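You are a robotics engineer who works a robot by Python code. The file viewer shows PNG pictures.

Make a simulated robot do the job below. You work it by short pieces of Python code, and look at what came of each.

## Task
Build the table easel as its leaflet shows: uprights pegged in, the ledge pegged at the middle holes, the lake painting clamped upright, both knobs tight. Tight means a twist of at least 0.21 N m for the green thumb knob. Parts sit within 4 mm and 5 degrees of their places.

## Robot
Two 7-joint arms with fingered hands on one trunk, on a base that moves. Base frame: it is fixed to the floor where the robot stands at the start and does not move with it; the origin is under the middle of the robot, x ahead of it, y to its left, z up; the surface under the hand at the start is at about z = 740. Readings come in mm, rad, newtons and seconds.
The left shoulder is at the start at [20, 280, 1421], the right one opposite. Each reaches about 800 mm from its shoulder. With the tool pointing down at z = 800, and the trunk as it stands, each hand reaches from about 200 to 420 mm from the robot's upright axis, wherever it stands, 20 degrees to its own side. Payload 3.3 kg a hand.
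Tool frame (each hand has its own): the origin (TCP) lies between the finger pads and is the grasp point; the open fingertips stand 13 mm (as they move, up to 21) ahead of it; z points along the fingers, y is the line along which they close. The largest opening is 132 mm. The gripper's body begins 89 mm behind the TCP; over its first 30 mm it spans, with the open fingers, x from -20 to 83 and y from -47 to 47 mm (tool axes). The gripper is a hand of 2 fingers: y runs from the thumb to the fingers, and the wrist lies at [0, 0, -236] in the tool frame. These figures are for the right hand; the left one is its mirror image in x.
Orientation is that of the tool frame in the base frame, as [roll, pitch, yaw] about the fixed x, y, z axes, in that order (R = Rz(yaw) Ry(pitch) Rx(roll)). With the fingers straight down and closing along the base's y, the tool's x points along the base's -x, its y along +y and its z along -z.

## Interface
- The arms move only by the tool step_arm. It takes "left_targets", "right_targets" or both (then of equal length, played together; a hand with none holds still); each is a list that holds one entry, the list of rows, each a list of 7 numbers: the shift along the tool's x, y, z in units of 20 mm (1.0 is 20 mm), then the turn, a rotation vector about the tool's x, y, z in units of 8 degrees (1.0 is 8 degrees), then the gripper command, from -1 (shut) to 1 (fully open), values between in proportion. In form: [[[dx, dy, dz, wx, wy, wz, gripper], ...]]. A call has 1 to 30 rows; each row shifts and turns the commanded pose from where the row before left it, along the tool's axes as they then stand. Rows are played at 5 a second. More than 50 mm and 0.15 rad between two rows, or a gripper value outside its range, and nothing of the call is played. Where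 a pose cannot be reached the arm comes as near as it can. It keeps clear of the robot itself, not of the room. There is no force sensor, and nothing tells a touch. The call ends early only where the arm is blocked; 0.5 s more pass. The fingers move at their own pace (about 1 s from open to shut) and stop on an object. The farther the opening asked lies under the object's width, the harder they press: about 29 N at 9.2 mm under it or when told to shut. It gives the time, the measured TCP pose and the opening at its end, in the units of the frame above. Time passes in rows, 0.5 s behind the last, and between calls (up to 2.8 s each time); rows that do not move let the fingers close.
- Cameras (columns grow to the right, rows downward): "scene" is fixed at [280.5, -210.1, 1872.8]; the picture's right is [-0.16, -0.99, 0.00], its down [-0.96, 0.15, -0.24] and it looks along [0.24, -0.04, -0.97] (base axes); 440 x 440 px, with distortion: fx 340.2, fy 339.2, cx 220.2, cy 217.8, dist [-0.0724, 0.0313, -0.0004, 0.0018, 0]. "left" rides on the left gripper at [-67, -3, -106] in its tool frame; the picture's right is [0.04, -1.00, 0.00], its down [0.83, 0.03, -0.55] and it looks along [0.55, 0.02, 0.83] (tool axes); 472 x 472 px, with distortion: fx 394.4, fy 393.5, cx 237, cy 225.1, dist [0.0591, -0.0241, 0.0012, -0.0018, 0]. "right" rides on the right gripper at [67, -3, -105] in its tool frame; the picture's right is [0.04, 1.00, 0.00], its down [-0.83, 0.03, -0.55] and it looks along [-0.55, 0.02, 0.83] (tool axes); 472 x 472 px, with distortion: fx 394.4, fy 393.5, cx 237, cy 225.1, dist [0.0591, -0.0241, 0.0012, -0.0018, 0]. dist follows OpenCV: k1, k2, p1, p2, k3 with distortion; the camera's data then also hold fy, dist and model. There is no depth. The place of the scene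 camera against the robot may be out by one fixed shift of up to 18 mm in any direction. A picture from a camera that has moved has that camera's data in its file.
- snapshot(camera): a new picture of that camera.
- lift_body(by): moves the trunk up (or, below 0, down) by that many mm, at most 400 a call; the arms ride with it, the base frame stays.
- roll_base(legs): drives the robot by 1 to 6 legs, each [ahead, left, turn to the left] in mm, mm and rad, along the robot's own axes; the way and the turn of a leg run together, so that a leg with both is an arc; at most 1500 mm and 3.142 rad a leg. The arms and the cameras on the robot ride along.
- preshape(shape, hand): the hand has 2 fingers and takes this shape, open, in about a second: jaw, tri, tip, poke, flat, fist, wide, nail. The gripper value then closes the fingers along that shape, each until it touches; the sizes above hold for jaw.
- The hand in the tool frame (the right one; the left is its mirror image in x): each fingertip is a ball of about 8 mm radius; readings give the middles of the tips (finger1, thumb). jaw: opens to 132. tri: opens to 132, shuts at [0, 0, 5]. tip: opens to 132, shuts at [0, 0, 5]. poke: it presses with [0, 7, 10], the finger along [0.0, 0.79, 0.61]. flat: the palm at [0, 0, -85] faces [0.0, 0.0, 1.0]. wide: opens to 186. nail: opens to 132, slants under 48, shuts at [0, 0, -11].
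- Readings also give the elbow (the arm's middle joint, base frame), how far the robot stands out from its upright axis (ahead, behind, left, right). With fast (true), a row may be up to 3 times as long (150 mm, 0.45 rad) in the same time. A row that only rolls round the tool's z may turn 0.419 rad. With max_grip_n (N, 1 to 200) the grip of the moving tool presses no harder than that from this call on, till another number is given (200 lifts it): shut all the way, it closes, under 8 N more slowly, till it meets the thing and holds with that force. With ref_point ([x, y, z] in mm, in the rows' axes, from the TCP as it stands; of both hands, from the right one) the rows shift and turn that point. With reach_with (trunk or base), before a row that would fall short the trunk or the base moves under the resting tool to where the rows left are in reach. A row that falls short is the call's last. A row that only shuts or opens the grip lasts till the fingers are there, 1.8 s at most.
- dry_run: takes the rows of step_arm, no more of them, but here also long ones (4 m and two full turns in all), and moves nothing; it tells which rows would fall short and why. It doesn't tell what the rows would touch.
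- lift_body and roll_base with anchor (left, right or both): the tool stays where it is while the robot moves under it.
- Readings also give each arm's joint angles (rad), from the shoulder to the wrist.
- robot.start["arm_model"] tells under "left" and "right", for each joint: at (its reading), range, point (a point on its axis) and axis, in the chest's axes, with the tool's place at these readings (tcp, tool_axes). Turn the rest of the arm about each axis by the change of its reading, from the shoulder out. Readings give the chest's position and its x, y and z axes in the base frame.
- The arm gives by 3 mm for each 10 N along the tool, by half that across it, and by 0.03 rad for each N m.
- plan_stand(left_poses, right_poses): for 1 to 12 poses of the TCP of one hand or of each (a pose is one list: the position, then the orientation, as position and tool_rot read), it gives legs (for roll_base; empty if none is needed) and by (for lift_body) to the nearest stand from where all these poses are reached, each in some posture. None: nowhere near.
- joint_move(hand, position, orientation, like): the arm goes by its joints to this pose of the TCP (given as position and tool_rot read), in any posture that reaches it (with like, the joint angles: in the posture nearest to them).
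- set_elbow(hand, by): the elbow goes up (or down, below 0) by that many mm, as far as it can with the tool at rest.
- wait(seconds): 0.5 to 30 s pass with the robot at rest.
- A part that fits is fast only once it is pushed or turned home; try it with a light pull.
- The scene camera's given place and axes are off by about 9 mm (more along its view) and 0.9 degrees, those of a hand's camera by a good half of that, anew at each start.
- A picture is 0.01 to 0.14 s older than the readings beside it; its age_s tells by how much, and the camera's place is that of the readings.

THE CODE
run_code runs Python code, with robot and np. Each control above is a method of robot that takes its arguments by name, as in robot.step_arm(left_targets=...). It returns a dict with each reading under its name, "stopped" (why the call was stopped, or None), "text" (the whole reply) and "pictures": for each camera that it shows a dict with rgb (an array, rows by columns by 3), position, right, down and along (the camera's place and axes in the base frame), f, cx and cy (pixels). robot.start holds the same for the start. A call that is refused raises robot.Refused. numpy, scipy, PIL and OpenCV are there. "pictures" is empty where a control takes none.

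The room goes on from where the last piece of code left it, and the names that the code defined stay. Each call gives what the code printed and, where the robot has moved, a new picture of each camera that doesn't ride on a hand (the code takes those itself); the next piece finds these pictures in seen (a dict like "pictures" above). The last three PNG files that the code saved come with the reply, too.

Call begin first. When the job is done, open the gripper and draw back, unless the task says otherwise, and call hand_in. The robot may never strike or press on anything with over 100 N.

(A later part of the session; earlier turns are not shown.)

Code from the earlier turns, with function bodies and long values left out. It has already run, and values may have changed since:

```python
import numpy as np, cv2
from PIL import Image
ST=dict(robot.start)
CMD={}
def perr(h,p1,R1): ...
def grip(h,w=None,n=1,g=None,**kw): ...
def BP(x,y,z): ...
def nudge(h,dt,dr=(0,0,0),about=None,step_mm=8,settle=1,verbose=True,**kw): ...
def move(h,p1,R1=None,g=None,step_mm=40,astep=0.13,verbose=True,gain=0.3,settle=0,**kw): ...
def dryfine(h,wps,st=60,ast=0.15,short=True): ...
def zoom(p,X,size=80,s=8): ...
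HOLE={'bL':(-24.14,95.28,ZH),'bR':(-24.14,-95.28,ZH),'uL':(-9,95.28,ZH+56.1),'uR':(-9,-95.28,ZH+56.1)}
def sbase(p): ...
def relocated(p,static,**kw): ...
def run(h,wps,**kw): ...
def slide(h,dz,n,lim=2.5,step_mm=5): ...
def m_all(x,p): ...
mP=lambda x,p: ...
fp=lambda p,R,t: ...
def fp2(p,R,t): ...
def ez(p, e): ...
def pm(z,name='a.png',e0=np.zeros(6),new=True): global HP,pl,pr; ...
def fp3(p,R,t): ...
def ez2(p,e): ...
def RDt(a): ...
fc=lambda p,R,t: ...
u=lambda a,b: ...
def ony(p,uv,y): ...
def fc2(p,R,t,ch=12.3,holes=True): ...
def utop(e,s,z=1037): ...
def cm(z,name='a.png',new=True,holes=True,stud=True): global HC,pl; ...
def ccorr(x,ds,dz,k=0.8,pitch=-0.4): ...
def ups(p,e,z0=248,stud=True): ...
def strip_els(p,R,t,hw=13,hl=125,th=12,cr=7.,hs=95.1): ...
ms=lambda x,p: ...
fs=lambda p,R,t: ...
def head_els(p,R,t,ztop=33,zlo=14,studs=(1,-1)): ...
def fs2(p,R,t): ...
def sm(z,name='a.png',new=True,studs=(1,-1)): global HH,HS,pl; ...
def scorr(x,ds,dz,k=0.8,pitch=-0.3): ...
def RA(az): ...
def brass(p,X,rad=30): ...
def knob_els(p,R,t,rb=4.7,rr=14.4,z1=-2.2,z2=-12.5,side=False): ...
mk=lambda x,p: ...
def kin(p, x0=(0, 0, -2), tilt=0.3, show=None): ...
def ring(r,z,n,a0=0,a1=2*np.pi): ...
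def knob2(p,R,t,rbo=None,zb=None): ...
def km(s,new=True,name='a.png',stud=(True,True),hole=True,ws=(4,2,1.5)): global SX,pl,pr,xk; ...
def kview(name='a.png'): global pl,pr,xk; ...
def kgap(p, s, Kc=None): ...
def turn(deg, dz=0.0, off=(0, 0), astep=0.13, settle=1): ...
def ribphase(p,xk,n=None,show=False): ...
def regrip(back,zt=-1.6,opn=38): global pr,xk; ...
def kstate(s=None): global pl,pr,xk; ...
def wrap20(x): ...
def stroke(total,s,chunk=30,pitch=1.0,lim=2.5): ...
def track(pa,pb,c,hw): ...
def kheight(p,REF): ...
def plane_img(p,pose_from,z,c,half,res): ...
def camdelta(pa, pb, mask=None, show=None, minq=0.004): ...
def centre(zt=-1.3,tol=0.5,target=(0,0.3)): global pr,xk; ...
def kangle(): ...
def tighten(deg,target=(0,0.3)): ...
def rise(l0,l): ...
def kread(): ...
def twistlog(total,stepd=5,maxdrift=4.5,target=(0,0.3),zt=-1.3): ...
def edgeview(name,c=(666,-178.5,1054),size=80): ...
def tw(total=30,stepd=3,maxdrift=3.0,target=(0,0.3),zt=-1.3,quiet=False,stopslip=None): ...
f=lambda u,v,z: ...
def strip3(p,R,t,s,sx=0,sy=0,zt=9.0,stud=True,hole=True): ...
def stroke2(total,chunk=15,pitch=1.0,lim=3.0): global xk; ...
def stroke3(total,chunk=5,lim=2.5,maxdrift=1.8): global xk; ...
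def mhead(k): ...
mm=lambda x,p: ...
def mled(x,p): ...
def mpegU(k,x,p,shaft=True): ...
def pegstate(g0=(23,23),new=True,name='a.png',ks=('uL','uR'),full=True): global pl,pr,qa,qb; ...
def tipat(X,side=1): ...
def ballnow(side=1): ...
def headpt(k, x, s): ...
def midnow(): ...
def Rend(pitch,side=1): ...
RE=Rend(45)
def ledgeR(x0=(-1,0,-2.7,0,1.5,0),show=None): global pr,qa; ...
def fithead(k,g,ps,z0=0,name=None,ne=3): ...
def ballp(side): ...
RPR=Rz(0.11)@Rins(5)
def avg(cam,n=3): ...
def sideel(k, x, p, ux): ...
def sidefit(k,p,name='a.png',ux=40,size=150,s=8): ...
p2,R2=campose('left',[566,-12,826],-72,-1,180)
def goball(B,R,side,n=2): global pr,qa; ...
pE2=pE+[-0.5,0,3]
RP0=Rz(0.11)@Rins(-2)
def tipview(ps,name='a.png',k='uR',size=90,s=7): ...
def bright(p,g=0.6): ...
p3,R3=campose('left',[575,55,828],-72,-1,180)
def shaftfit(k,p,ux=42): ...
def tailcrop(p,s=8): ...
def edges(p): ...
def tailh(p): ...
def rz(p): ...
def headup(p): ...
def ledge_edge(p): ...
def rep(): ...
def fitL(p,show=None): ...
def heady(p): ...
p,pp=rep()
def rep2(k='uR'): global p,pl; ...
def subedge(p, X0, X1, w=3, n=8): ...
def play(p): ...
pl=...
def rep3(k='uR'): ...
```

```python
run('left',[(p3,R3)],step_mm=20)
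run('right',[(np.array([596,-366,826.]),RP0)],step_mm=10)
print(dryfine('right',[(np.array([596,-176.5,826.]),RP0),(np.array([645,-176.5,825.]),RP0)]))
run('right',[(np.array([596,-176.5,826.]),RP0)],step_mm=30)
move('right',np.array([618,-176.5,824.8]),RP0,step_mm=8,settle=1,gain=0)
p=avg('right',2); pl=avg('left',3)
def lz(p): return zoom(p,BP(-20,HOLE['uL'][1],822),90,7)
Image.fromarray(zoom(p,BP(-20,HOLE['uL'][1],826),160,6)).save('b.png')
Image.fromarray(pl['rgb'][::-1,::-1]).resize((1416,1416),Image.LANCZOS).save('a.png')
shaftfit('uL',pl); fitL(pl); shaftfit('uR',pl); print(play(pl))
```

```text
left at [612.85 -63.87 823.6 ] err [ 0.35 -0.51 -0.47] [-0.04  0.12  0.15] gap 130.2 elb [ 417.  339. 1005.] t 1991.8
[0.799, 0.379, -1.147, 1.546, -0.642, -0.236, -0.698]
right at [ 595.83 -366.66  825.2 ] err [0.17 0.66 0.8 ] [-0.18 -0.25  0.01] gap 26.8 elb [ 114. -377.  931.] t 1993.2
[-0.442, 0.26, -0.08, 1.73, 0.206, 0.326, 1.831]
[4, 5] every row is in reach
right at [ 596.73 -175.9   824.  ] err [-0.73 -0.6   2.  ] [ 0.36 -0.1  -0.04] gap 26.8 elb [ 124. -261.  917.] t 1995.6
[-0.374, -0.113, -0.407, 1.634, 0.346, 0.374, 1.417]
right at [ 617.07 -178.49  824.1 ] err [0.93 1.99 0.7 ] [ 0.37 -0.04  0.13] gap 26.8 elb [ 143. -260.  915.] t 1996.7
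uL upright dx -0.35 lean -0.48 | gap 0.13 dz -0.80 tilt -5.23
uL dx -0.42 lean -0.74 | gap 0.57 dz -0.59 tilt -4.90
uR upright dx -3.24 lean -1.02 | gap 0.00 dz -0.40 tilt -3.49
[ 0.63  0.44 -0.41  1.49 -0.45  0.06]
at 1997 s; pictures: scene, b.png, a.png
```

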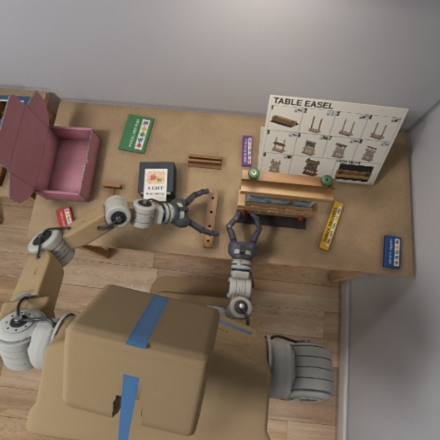

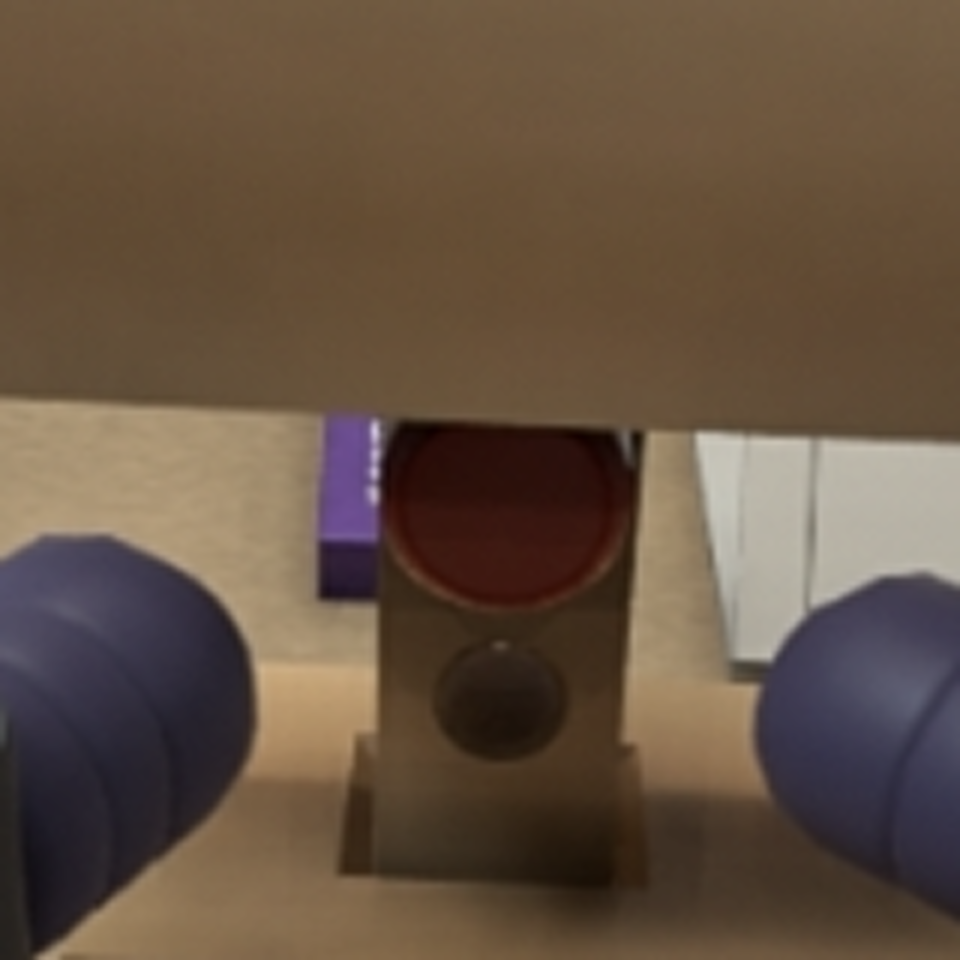

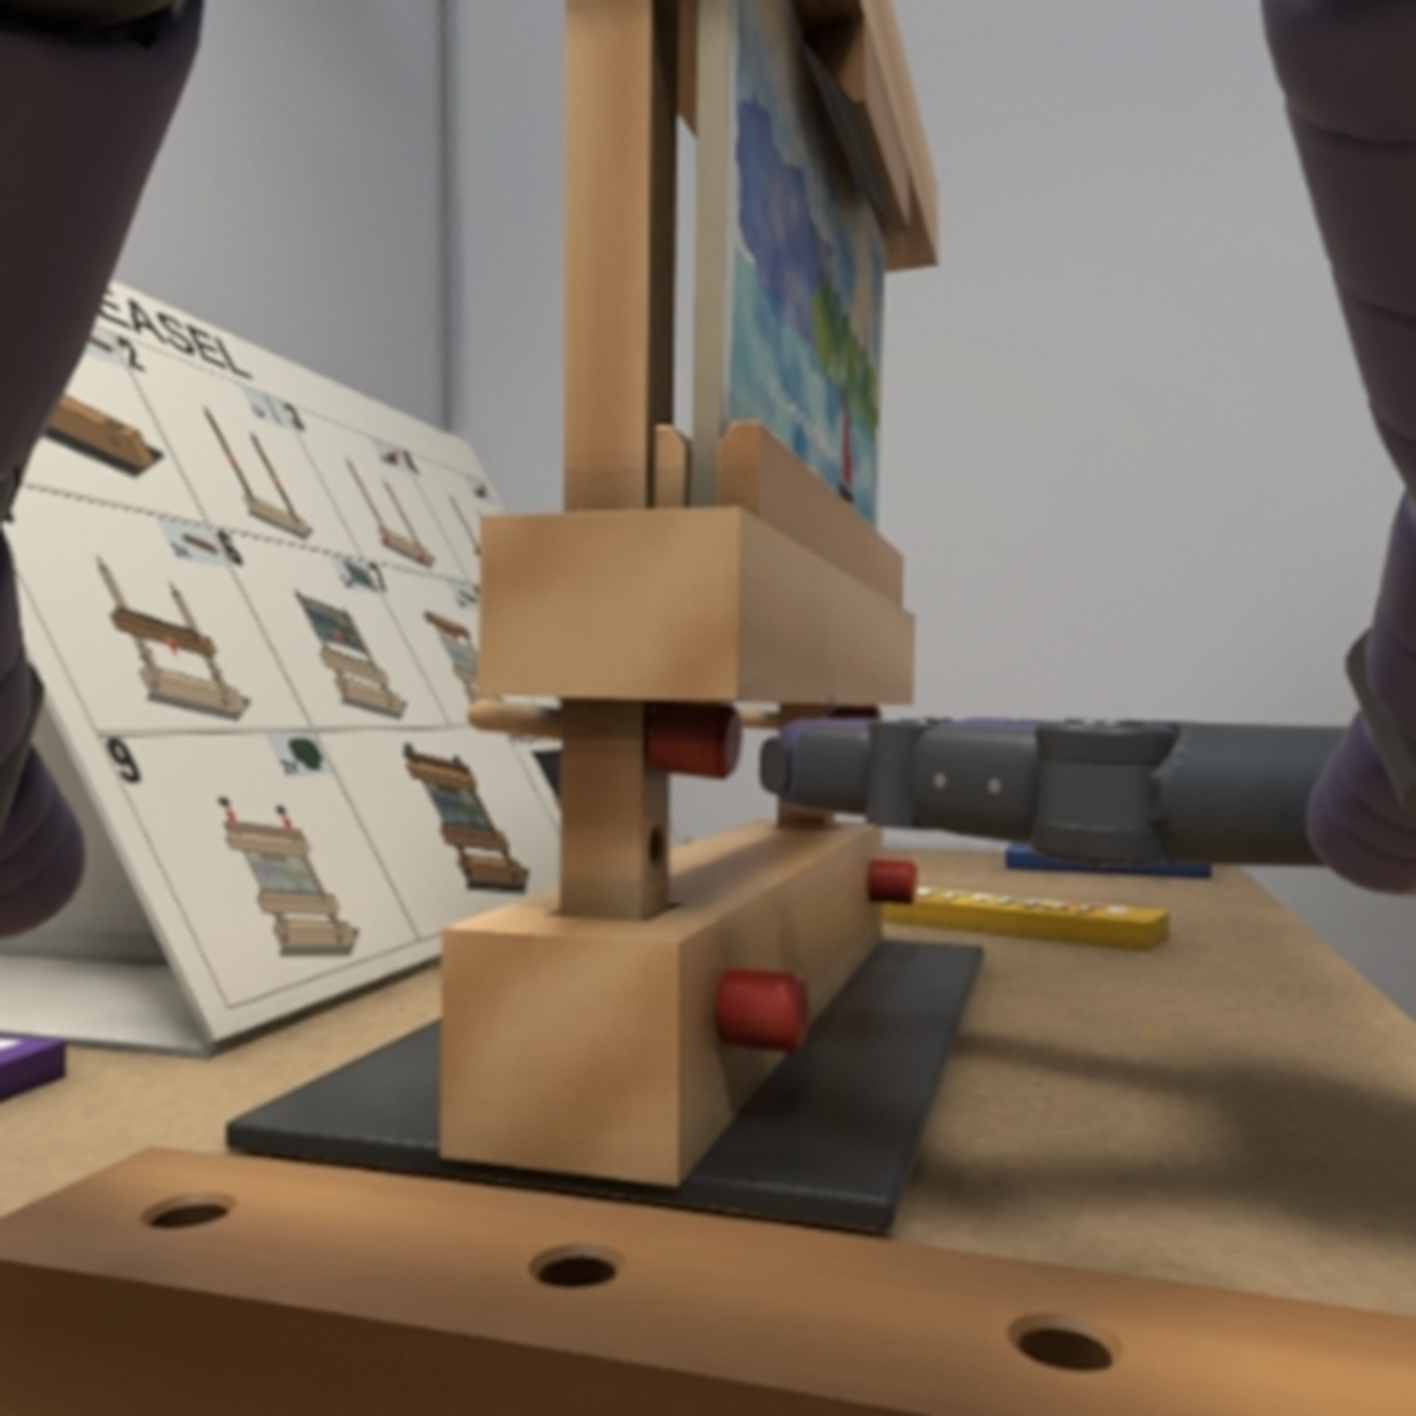

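```python
move('right',np.array([631,-176.3,824.8]),RP0,step_mm=6,settle=1,gain=0)
move('right',np.array([642.0,-176.3,824.8]),RP0,step_mm=4,settle=1,gain=0)
import io,contextlib
def headyL(p):
    z=lz(p).astype(float); rr=(z[:,280:340,0]/(z[:,280:340,1]+1)).mean(1); rr=np.convolve(rr,np.ones(5)/5,'same'); hb=340+np.argmin(np.gradient(rr)[340:460])
    r=z[hb-45:hb-35].mean(0); red=(r[:,0]>1.9*r[:,1])&(r[:,0]>r[:,2]*1.5); xs=np.where(red)[0]
    e=z[hb+55:hb+75].mean((0,2)); d=np.gradient(np.convolve(e,np.ones(5)/5,'same')); a=100+np.argmin(d[100:220]); b=420+np.argmax(d[420:560])
    return round((xs.min()+xs.max())/2-(a+b)/2,1)
def repL():
    global pl,p
    pl=avg('left',3); p=avg('right',2)
    with contextlib.redirect_stdout(io.StringIO()): l=shaftfit('uL',pl)
    y=play(pl)
    try: hy=headyL(p)
    except Exception: hy=None
    print('L dx %.2f gap %.2f tilt %.2f | playL %.2f pitchL %.2f uprL %.2f | heady'%(l[0],l[2],l[4],*y[3:]),hy,'lag',perr('right',*CMD['right'])[0],'gap',ST['right_finger_gap'])
    return l,y
repL()
Image.fromarray(zoom(p,BP(-20,HOLE['uL'][1],826),160,6)).save('b.png'); tipview([pl],'a.png',k='uL',size=130,s=8)
```

```text
right at [ 630.42 -175.79  823.8 ] err [ 0.58 -0.51  1.  ] [ 0.35 -0.15  0.08] gap 26.8 elb [ 155. -255.  911.] t 1997.7
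right at [ 641.66 -174.89  823.1 ] err [ 0.34 -1.41  1.7 ] [ 0.36 -0.16  0.08] gap 26.8 elb [ 165. -253.  909.] t 1999.0
L dx -0.47 gap 0.05 tilt -5.23 | playL 1.44 pitchL -0.42 uprL 0.03 | heady 13.0 lag [ 0.34 -1.41  1.7 ] gap 26.8
at 1999 s; pictures: scene, b.png, a.png
```

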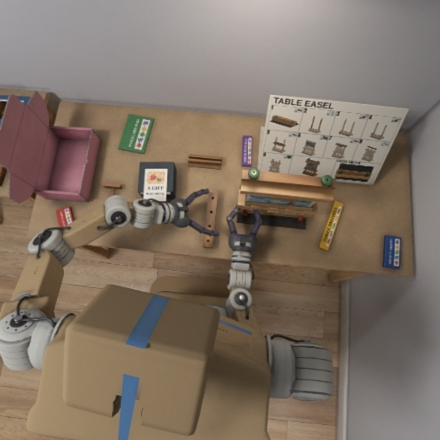

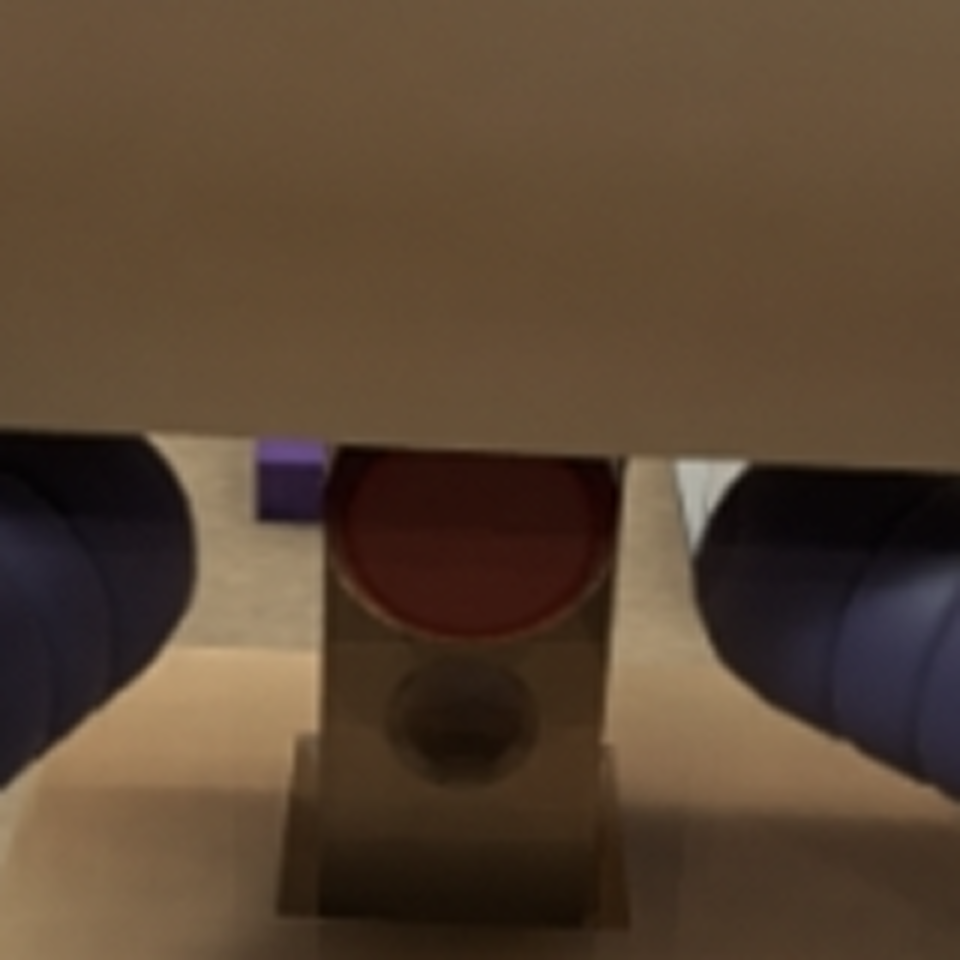

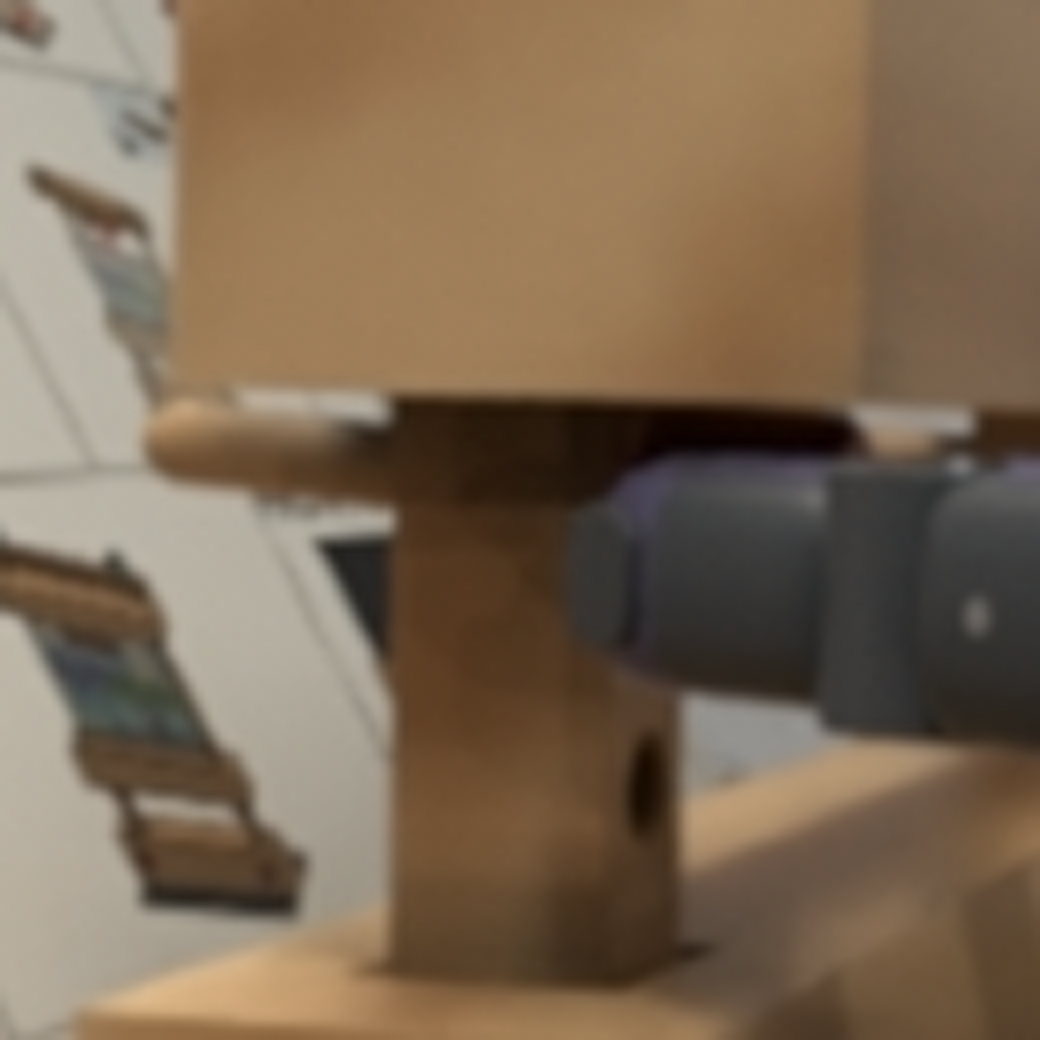

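```python
nudge('right',[0,-0.5,0.4],verbose=False)
grip('right',21,n=1,max_grip_n=8); grip('right',g=-1,n=4,max_grip_n=8); l,y=repL()
for i in range(9):
    if l[4]>-2.9: break
    nudge('right',[-0.3,0,0.35],verbose=False); l,y=repL()
Image.fromarray(lz(p)).save('b.png'); tipview([pl],'a.png',k='uL',size=130,s=8)
```

```text
right gap 18.8 [[0.1, 17.6, 4.8], [-0.3, -17.9, 3.7]] pos [ 642.   -176.15  824.2 ]
right gap 11.3 [[-0.5, 13.0, 4.8], [-0.5, -13.0, 4.4]] pos [ 642.24 -176.29  824.  ]
L dx -0.44 gap 1.43 tilt -4.09 | playL 1.64 pitchL -0.47 uprL -0.06 | heady -2.5 lag [-0.24 -0.51  1.2 ] gap 11.3
L dx -0.60 gap 1.71 tilt -2.31 | playL 1.39 pitchL -0.25 uprL -0.04 | heady -4.0 lag [ 0.09 -0.55  1.15] gap 11.2
at 2003 s; pictures: scene, b.png, a.png
```

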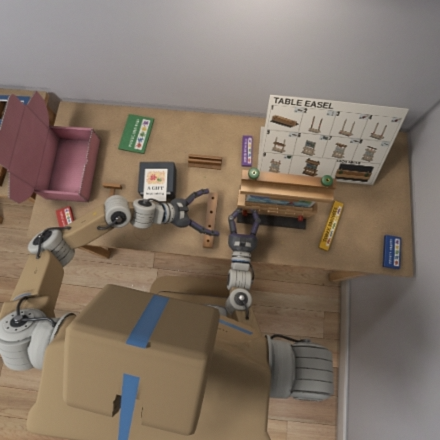

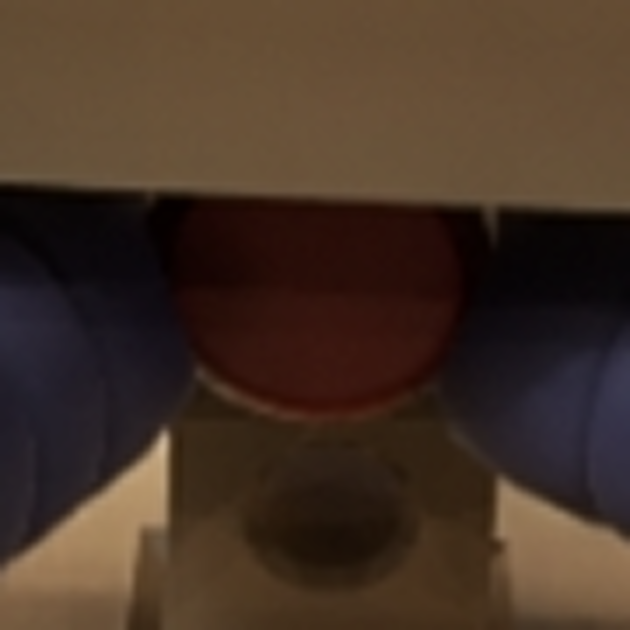

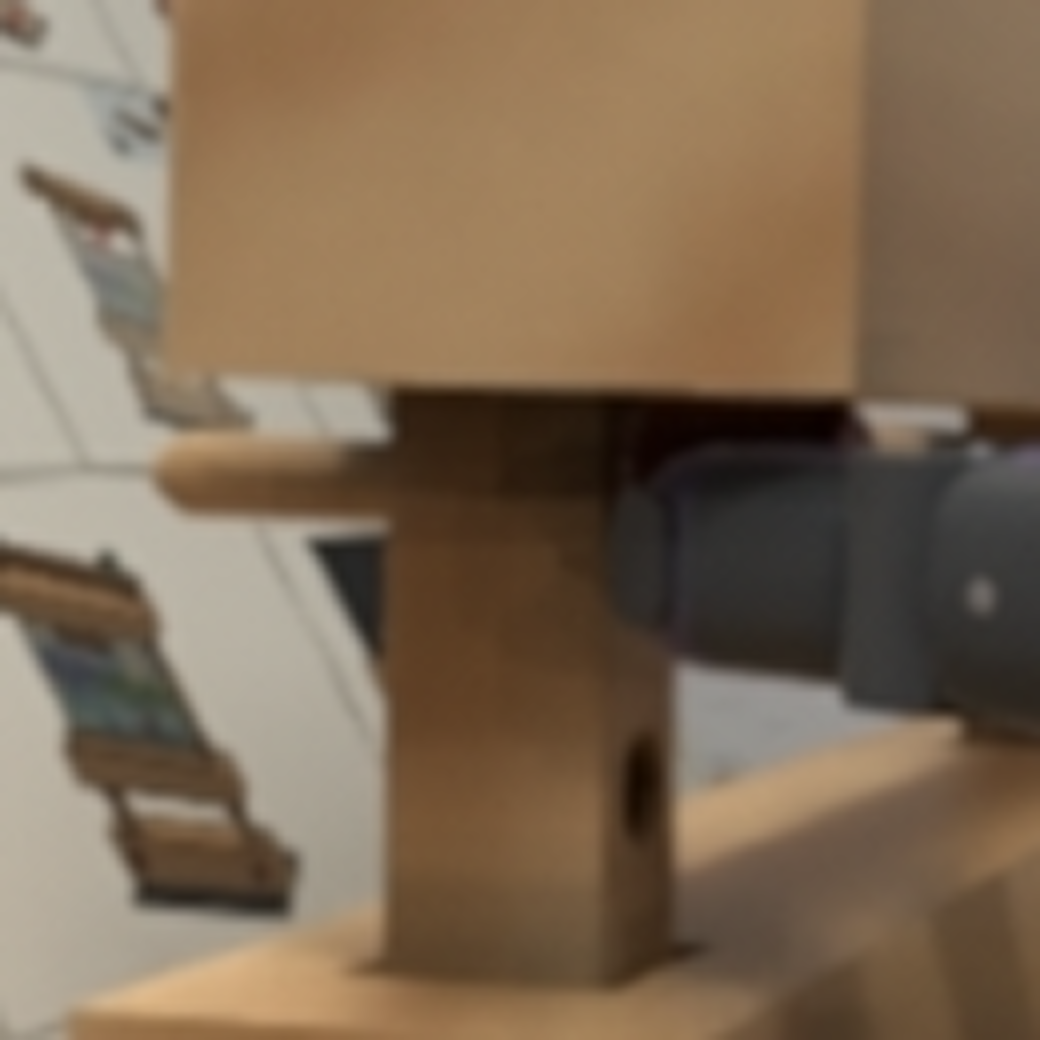

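```python
for i in range(4):
    nudge('right',[0,-0.4,0.1],verbose=False); l,y=repL()
    if headyL(p)>4: break
Image.fromarray(lz(p)).save('b.png'); tipview([pl],'a.png',k='uL',size=130,s=8)
```

```text
L dx -0.26 gap 1.98 tilt -1.21 | playL 1.42 pitchL 0.05 uprL 0.03 | heady -5.5 lag [-0.41 -1.39  0.85] gap 11.1
L dx -0.26 gap 1.98 tilt -1.08 | playL 1.60 pitchL -0.01 uprL 0.02 | heady 0.5 lag [-0.51 -1.41  0.85] gap 11.3
L dx -0.14 gap 2.17 tilt -1.10 | playL 1.52 pitchL -0.04 uprL 0.04 | heady 6.0 lag [-0.62 -1.01  0.55] gap 11.3
at 2005 s; pictures: scene, b.png, a.png
```

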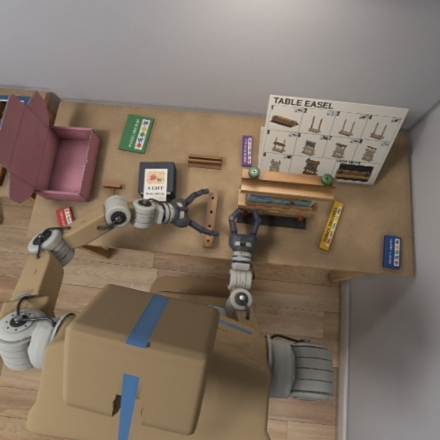

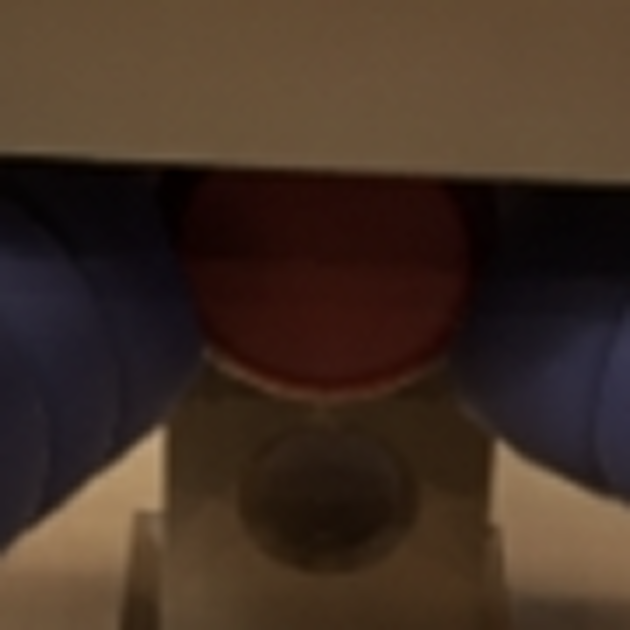

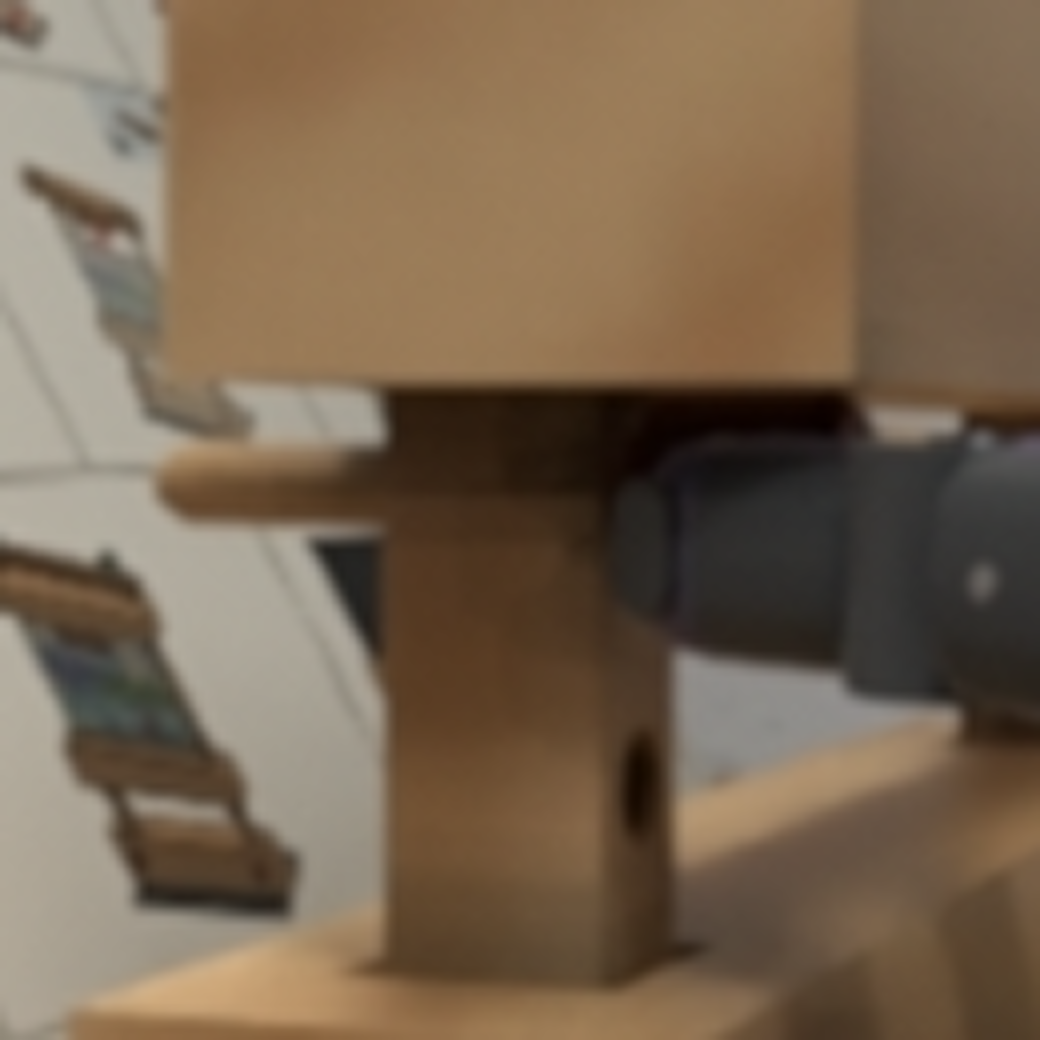

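```python
for i in range(7):
    nudge('right',[0.05,0.1,-0.3],verbose=False); l,y=repL()
    if l[4]<-1.9: break
grip('right',27,n=2); repL()
nudge('right',[0,0,-0.8],verbose=False); nudge('right',[-28,0,0],step_mm=7); repL()
run('right',[(np.array([590,-176.5,826.]),RP0),(np.array([590,-366,826.]),RP0)],step_mm=30)
pl=avg('left',4); fitL(pl,'a.png'); shaftfit('uL',pl); sidefit('uR',pl,'b.png',ux=42); shaftfit('uR',pl)
```

```text
L dx -0.31 gap 1.99 tilt -1.07 | playL 1.61 pitchL -0.14 uprL 0.02 | heady 5.5 lag [-0.6  -0.81  0.25] gap 11.3
L dx -0.09 gap 2.10 tilt -1.23 | playL 1.65 pitchL -0.08 uprL 0.00 | heady 15.5 lag [ 0.42 -0.45  0.65] gap 11.4
L dx -0.28 gap 1.95 tilt -1.46 | playL 1.48 pitchL 0.01 uprL -0.03 | heady 16.0 lag [ 0.52 -0.55  0.65] gap 11.4
L dx -0.37 gap 1.90 tilt -1.48 | playL 1.53 pitchL -0.06 uprL -0.05 | heady 14.5 lag [ 0.5  -0.57  0.55] gap 11.5
L dx -0.30 gap 1.95 tilt -1.44 | playL 1.52 pitchL -0.07 uprL -0.03 | heady 14.5 lag [ 0.55 -0.47  0.25] gap 11.5
L dx -0.39 gap 1.92 tilt -1.56 | playL 1.78 pitchL -0.39 uprL -0.03 | heady 15.0 lag [ 0.6  -0.37 -0.05] gap 11.5
L dx -0.41 gap 1.89 tilt -1.70 | playL 1.53 pitchL -0.27 uprL -0.06 | heady 37.0 lag [-0.78 -0.75 -0.45] gap 11.5
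right gap 27.7 [[0.6, 21.8, 5.3], [0.2, -23.0, 3.9]] pos [ 642.77 -176.36  824.4 ]
L dx -0.60 gap 1.77 tilt -3.65 | playL 1.86 pitchL -0.69 uprL -0.05 | heady 12.5 lag [-0.72 -0.94 -0.65] gap 27.7
right at [ 613.8  -177.49  822.2 ] err [0.25 0.19 0.75] [ 0.36 -0.16  0.19] gap 27.8 elb [ 140. -258.  914.] t 2011.7
L dx -0.46 gap 1.87 tilt -4.66 | playL 1.36 pitchL -0.37 uprL 0.03 | heady 4.5 lag [0.25 0.19 0.75] gap 27.8
right at [ 590.73 -364.6   825.8 ] err [-0.73 -1.4   0.2 ] [-0.2  -0.13  0.07] gap 27.8 elb [ 109. -376.  931.] t 2015.3
[-0.456, 0.257, -0.079, 1.74, 0.206, 0.332, 1.827]
uL dx -0.53 lean -0.91 | gap 1.59 dz -0.47 tilt -3.89
uL upright dx -0.42 lean -0.66 | gap 1.93 dz -0.83 tilt -4.56
uR cam shift [-0.02  1.4   1.4 ] upright dx -0.97 lean -1.09 | gap 0.20 dz -0.20 tilt -4.31 yaw -0.09
uR upright dx -1.12 lean -1.44 | gap 3.21 dz -0.39 tilt -4.30
at 2015 s; pictures: scene, a.png, b.png
```

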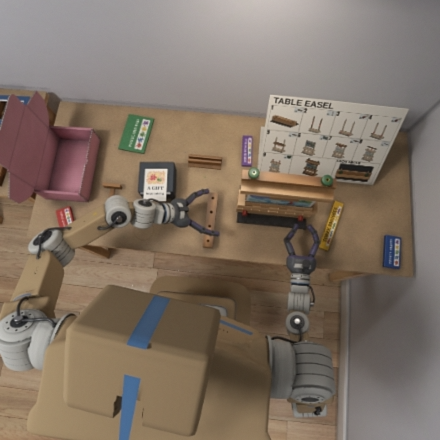

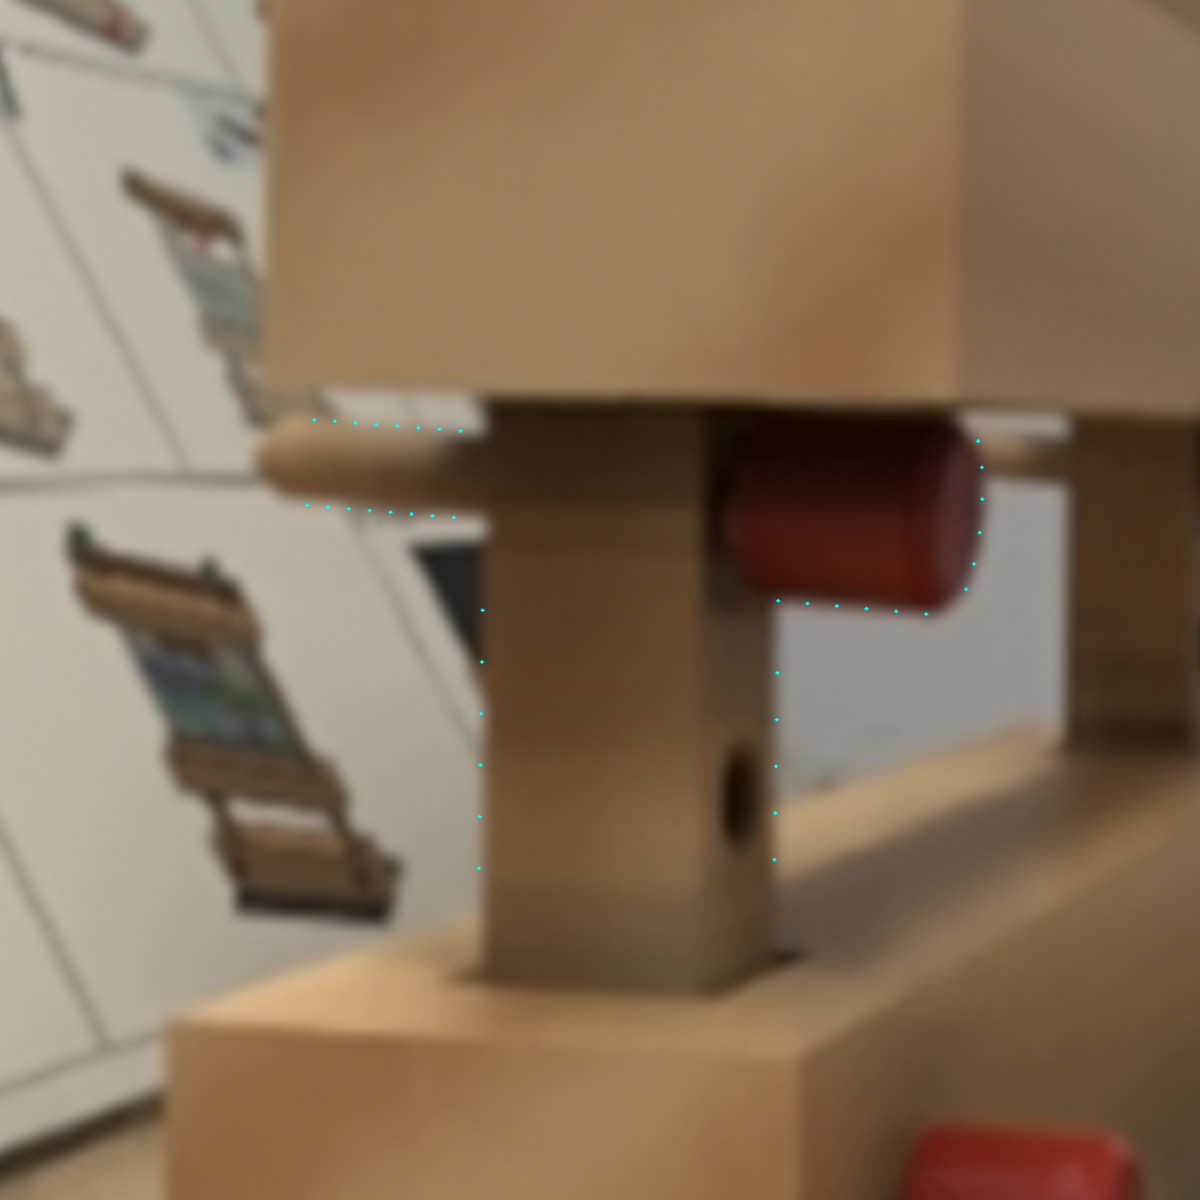

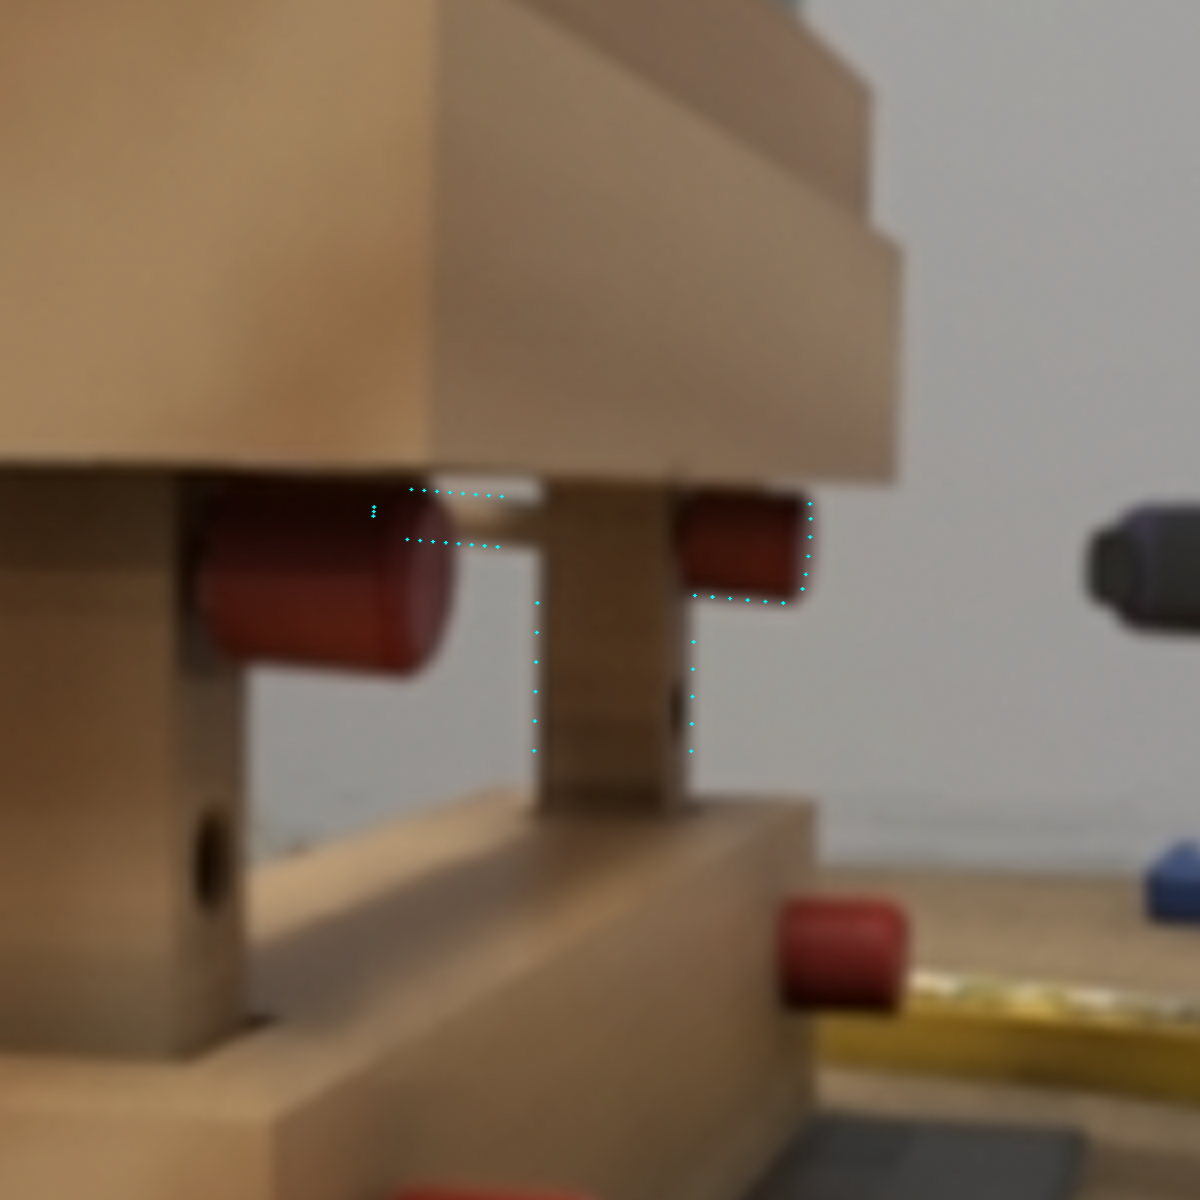

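```python
run('left',[(p2+[6,20,0],R2)],step_mm=20)
for i in range(3):
    pl=avg('left',4); fitL(pl,'a.png'); shaftfit('uL',pl); sidefit('uR',pl,'b.png',ux=42); shaftfit('uR',pl); print(play(pl))
    if i<2: robot.wait(seconds=15)
```

```text
left at [ 611.23 -111.77  820.7 ] err [-1.03  0.39  0.43] [-0.08  0.07 -0.31] gap 130.2 elb [428. 300. 998.] t 2016.5
[0.812, 0.237, -1.178, 1.447, -0.606, -0.293, -0.709]
uL dx -0.94 lean -1.31 | gap 1.21 dz -0.36 tilt -4.06
uL upright dx -0.87 lean -1.18 | gap 0.39 dz -0.79 tilt -4.81
uR cam shift [2.17 0.96 0.77] upright dx -1.07 lean -1.19 | gap 0.86 dz -0.15 tilt -4.51 yaw -0.80
uR upright dx -0.91 lean -0.89 | gap -3.64 dz -0.41 tilt -5.22
[-0.6   0.45  0.68  0.83  0.12  0.09]
uL dx -1.13 lean -1.88 | gap 1.04 dz -0.31 tilt -4.01
uL upright dx -1.04 lean -1.71 | gap 0.17 dz -0.80 tilt -4.95
uR cam shift [2.11 1.3  0.74] upright dx -1.19 lean -1.32 | gap 0.76 dz -0.12 tilt -4.52 yaw -0.88
uR upright dx -1.00 lean -0.99 | gap -3.62 dz -0.41 tilt -5.27
[-0.62  0.39  0.72  0.75  0.12  0.19]
uL dx -1.11 lean -1.91 | gap 1.07 dz -0.28 tilt -4.02
uL upright dx -1.03 lean -1.76 | gap 0.23 dz -0.80 tilt -4.99
uR cam shift [2.11 1.32 0.75] upright dx -1.20 lean -1.34 | gap 0.75 dz -0.12 tilt -4.52 yaw -0.90
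uR upright dx -1.01 lean -0.99 | gap -3.65 dz -0.41 tilt -5.27
[-0.64  0.38  0.72  0.74  0.11  0.22]
at 2046 s; pictures: scene, a.png, b.png
```

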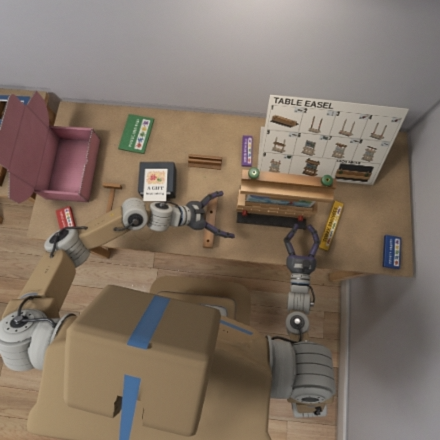

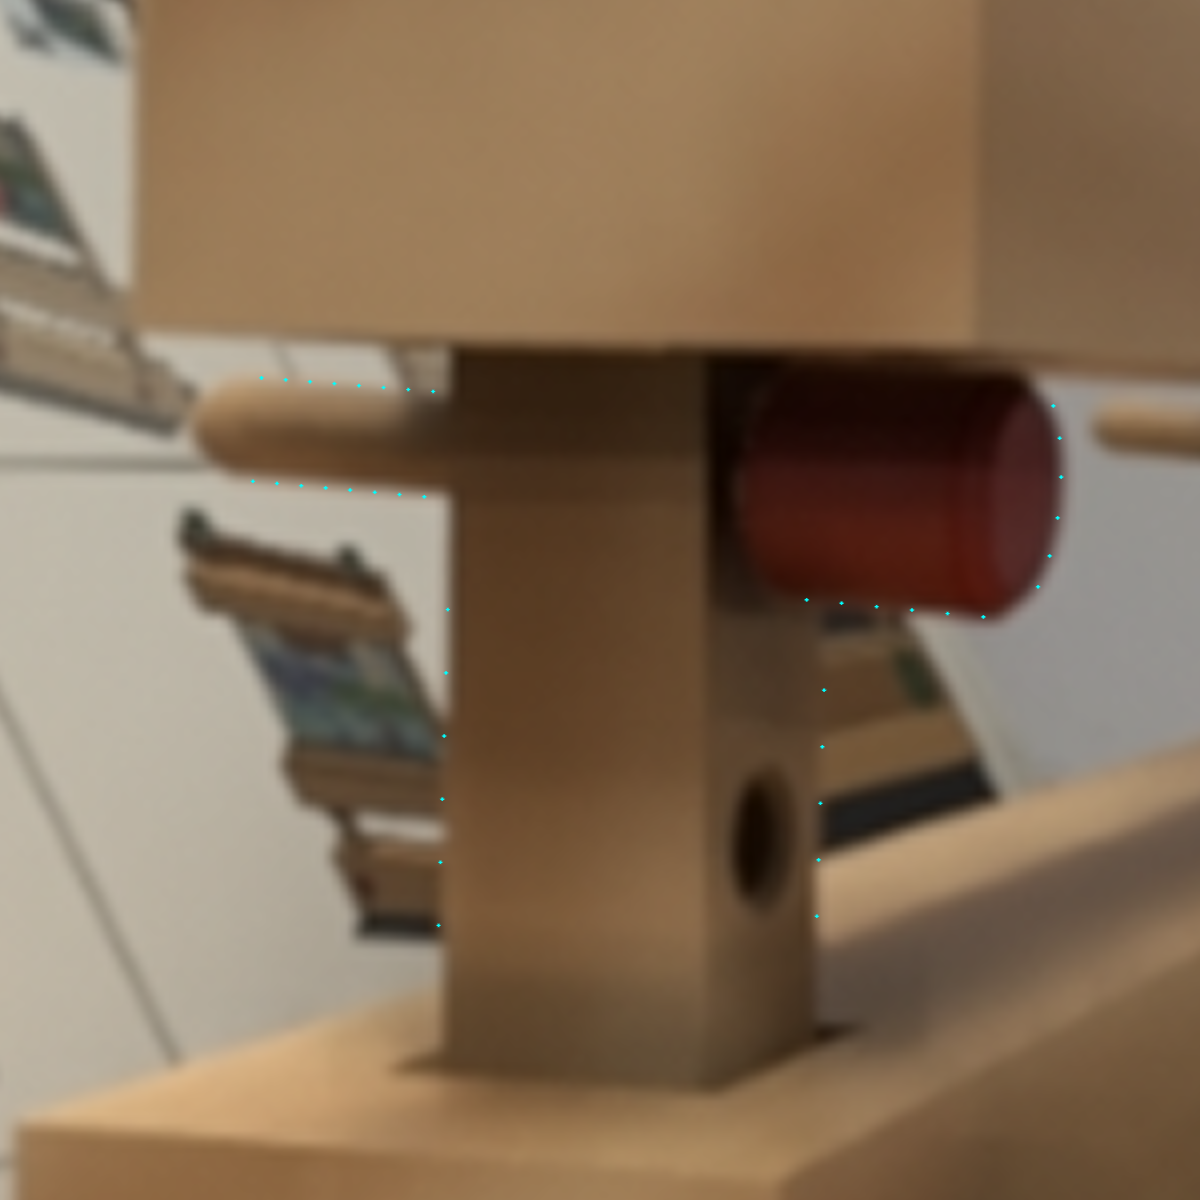

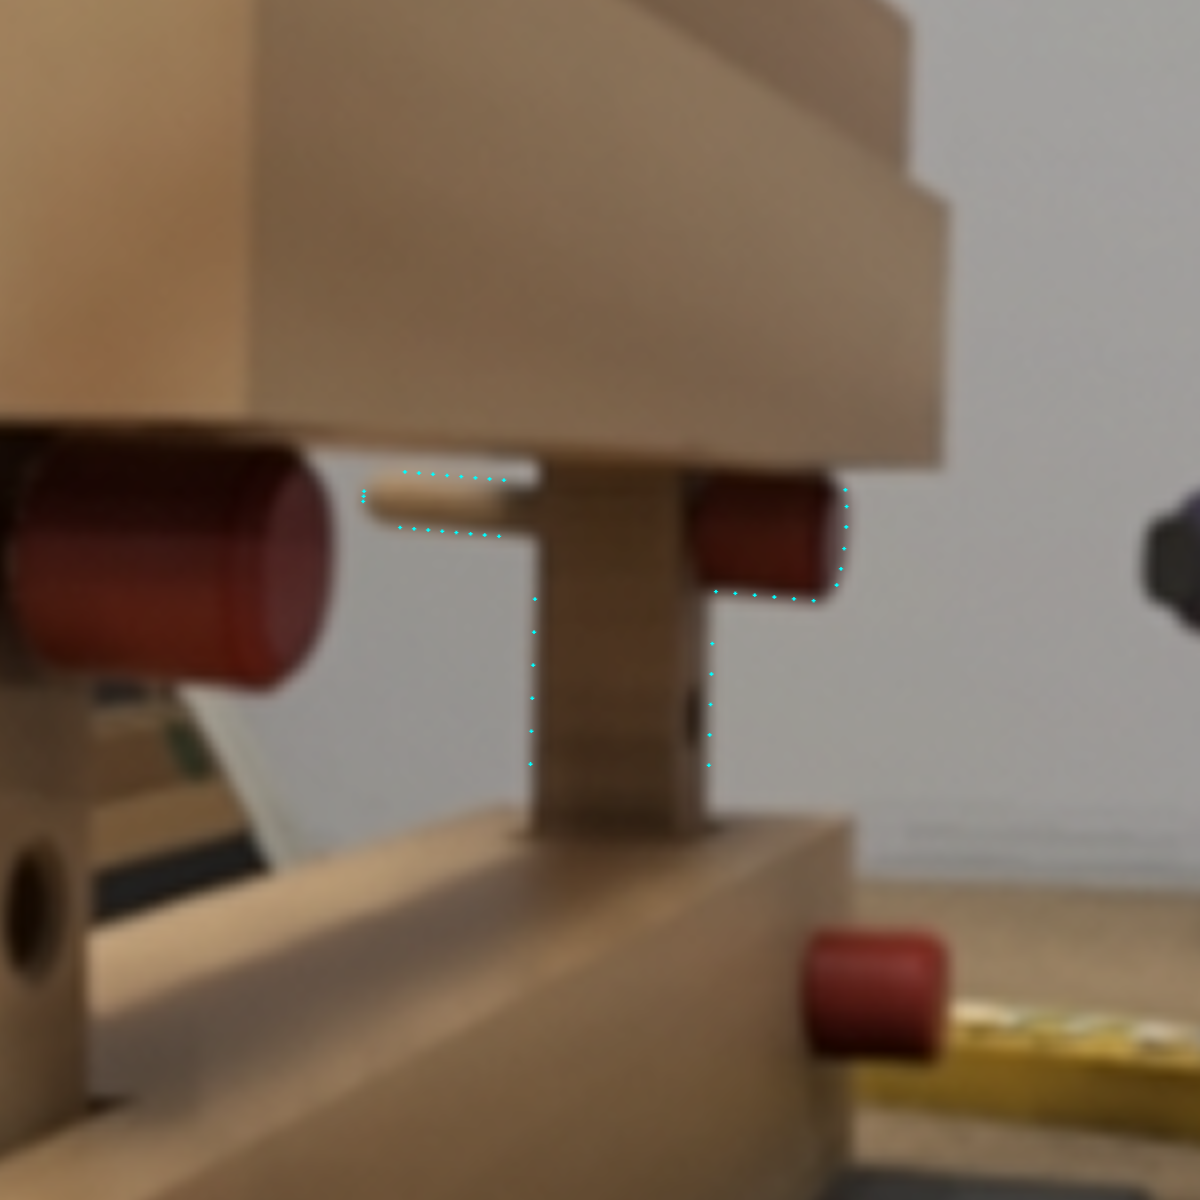

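```python
run('left',[(p2-40*R2[:,2],R2)])
grip('left',76,n=2)
run('left',[(np.array([630,-100,885.]),RE),(pE2-RE[:,2]*45+[-1.2,0,0],RE)])
move('left',np.array([659.6,-155.0,859.6]),RE,step_mm=10,gain=0,settle=2)
grip('right',g=-1,n=3,max_grip_n=15)
move('right',np.array([612,-360.8,828.0]),RPR,step_mm=8,settle=1,gain=0)
move('right',np.array([624,-360.8,828.0]),RPR,step_mm=5,settle=1,gain=0)
pa=avg('left',2); print(edges(pa),tailh(pa))
pr=avg('right',2); qa=relocated(pr,sbase); print(qa['position']-pr['position'],ballp(1),BP(-25,HOLE['uR'][1],829.5))
Image.fromarray(np.hstack([pa['rgb'][::-1,::-1],pr['rgb']])).resize((1888,944),Image.LANCZOS).save('a.png')
```

```text
left at [ 595.47 -101.04  843.4 ] err [-1.45  1.    0.41] [-0.11 -0.02 -0.39] gap 130.2 elb [423. 318. 998.] t 2047.1
[0.806, 0.302, -1.152, 1.614, -0.656, -0.37, -0.625]
left gap 76.7 [[0.1, 44.7, 5.1], [0.4, -47.0, 5.3]] pos [ 595.47 -101.46  843.5 ]
left at [ 661.3  -124.71  891.6 ] err [-1.98  1.63 -0.24] [ 0.21 -0.23 -0.01] gap 77.1 elb [ 493.  209. 1124.] t 2050.7
[1.323, -0.065, -1.281, 0.775, -1.04, 0.176, -0.836]
left at [ 658.61 -154.49  860.6 ] err [ 0.99 -0.51 -1.  ] [ 0.03 -0.02  0.01] gap 77.1 elb [ 479.  162. 1122.] t 2052.9
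right gap 0.0 [[-0.2, 3.4, 5.0], [0.3, -6.5, 4.0]] pos [ 591.41 -365.97  825.3 ]
right at [ 612.73 -360.96  827.4 ] err [-0.73  0.16  0.6 ] [-0.19 -0.03  0.24] gap 0.0 elb [ 118. -380.  927.] t 2055.8
right at [ 624.14 -359.91  828.2 ] err [-0.14 -0.89 -0.2 ] [-0.22  0.15  0.13] gap 0.0 elb [ 128. -385.  923.] t 2056.7
[183.83 171.12 155.59 441.52] 13.67
[ 1.47 -0.11 -0.3 ] [ 630.6  -367.01  827.45] [ 646.01 -367.75  829.5 ]
at 2057 s; pictures: scene, a.png
```

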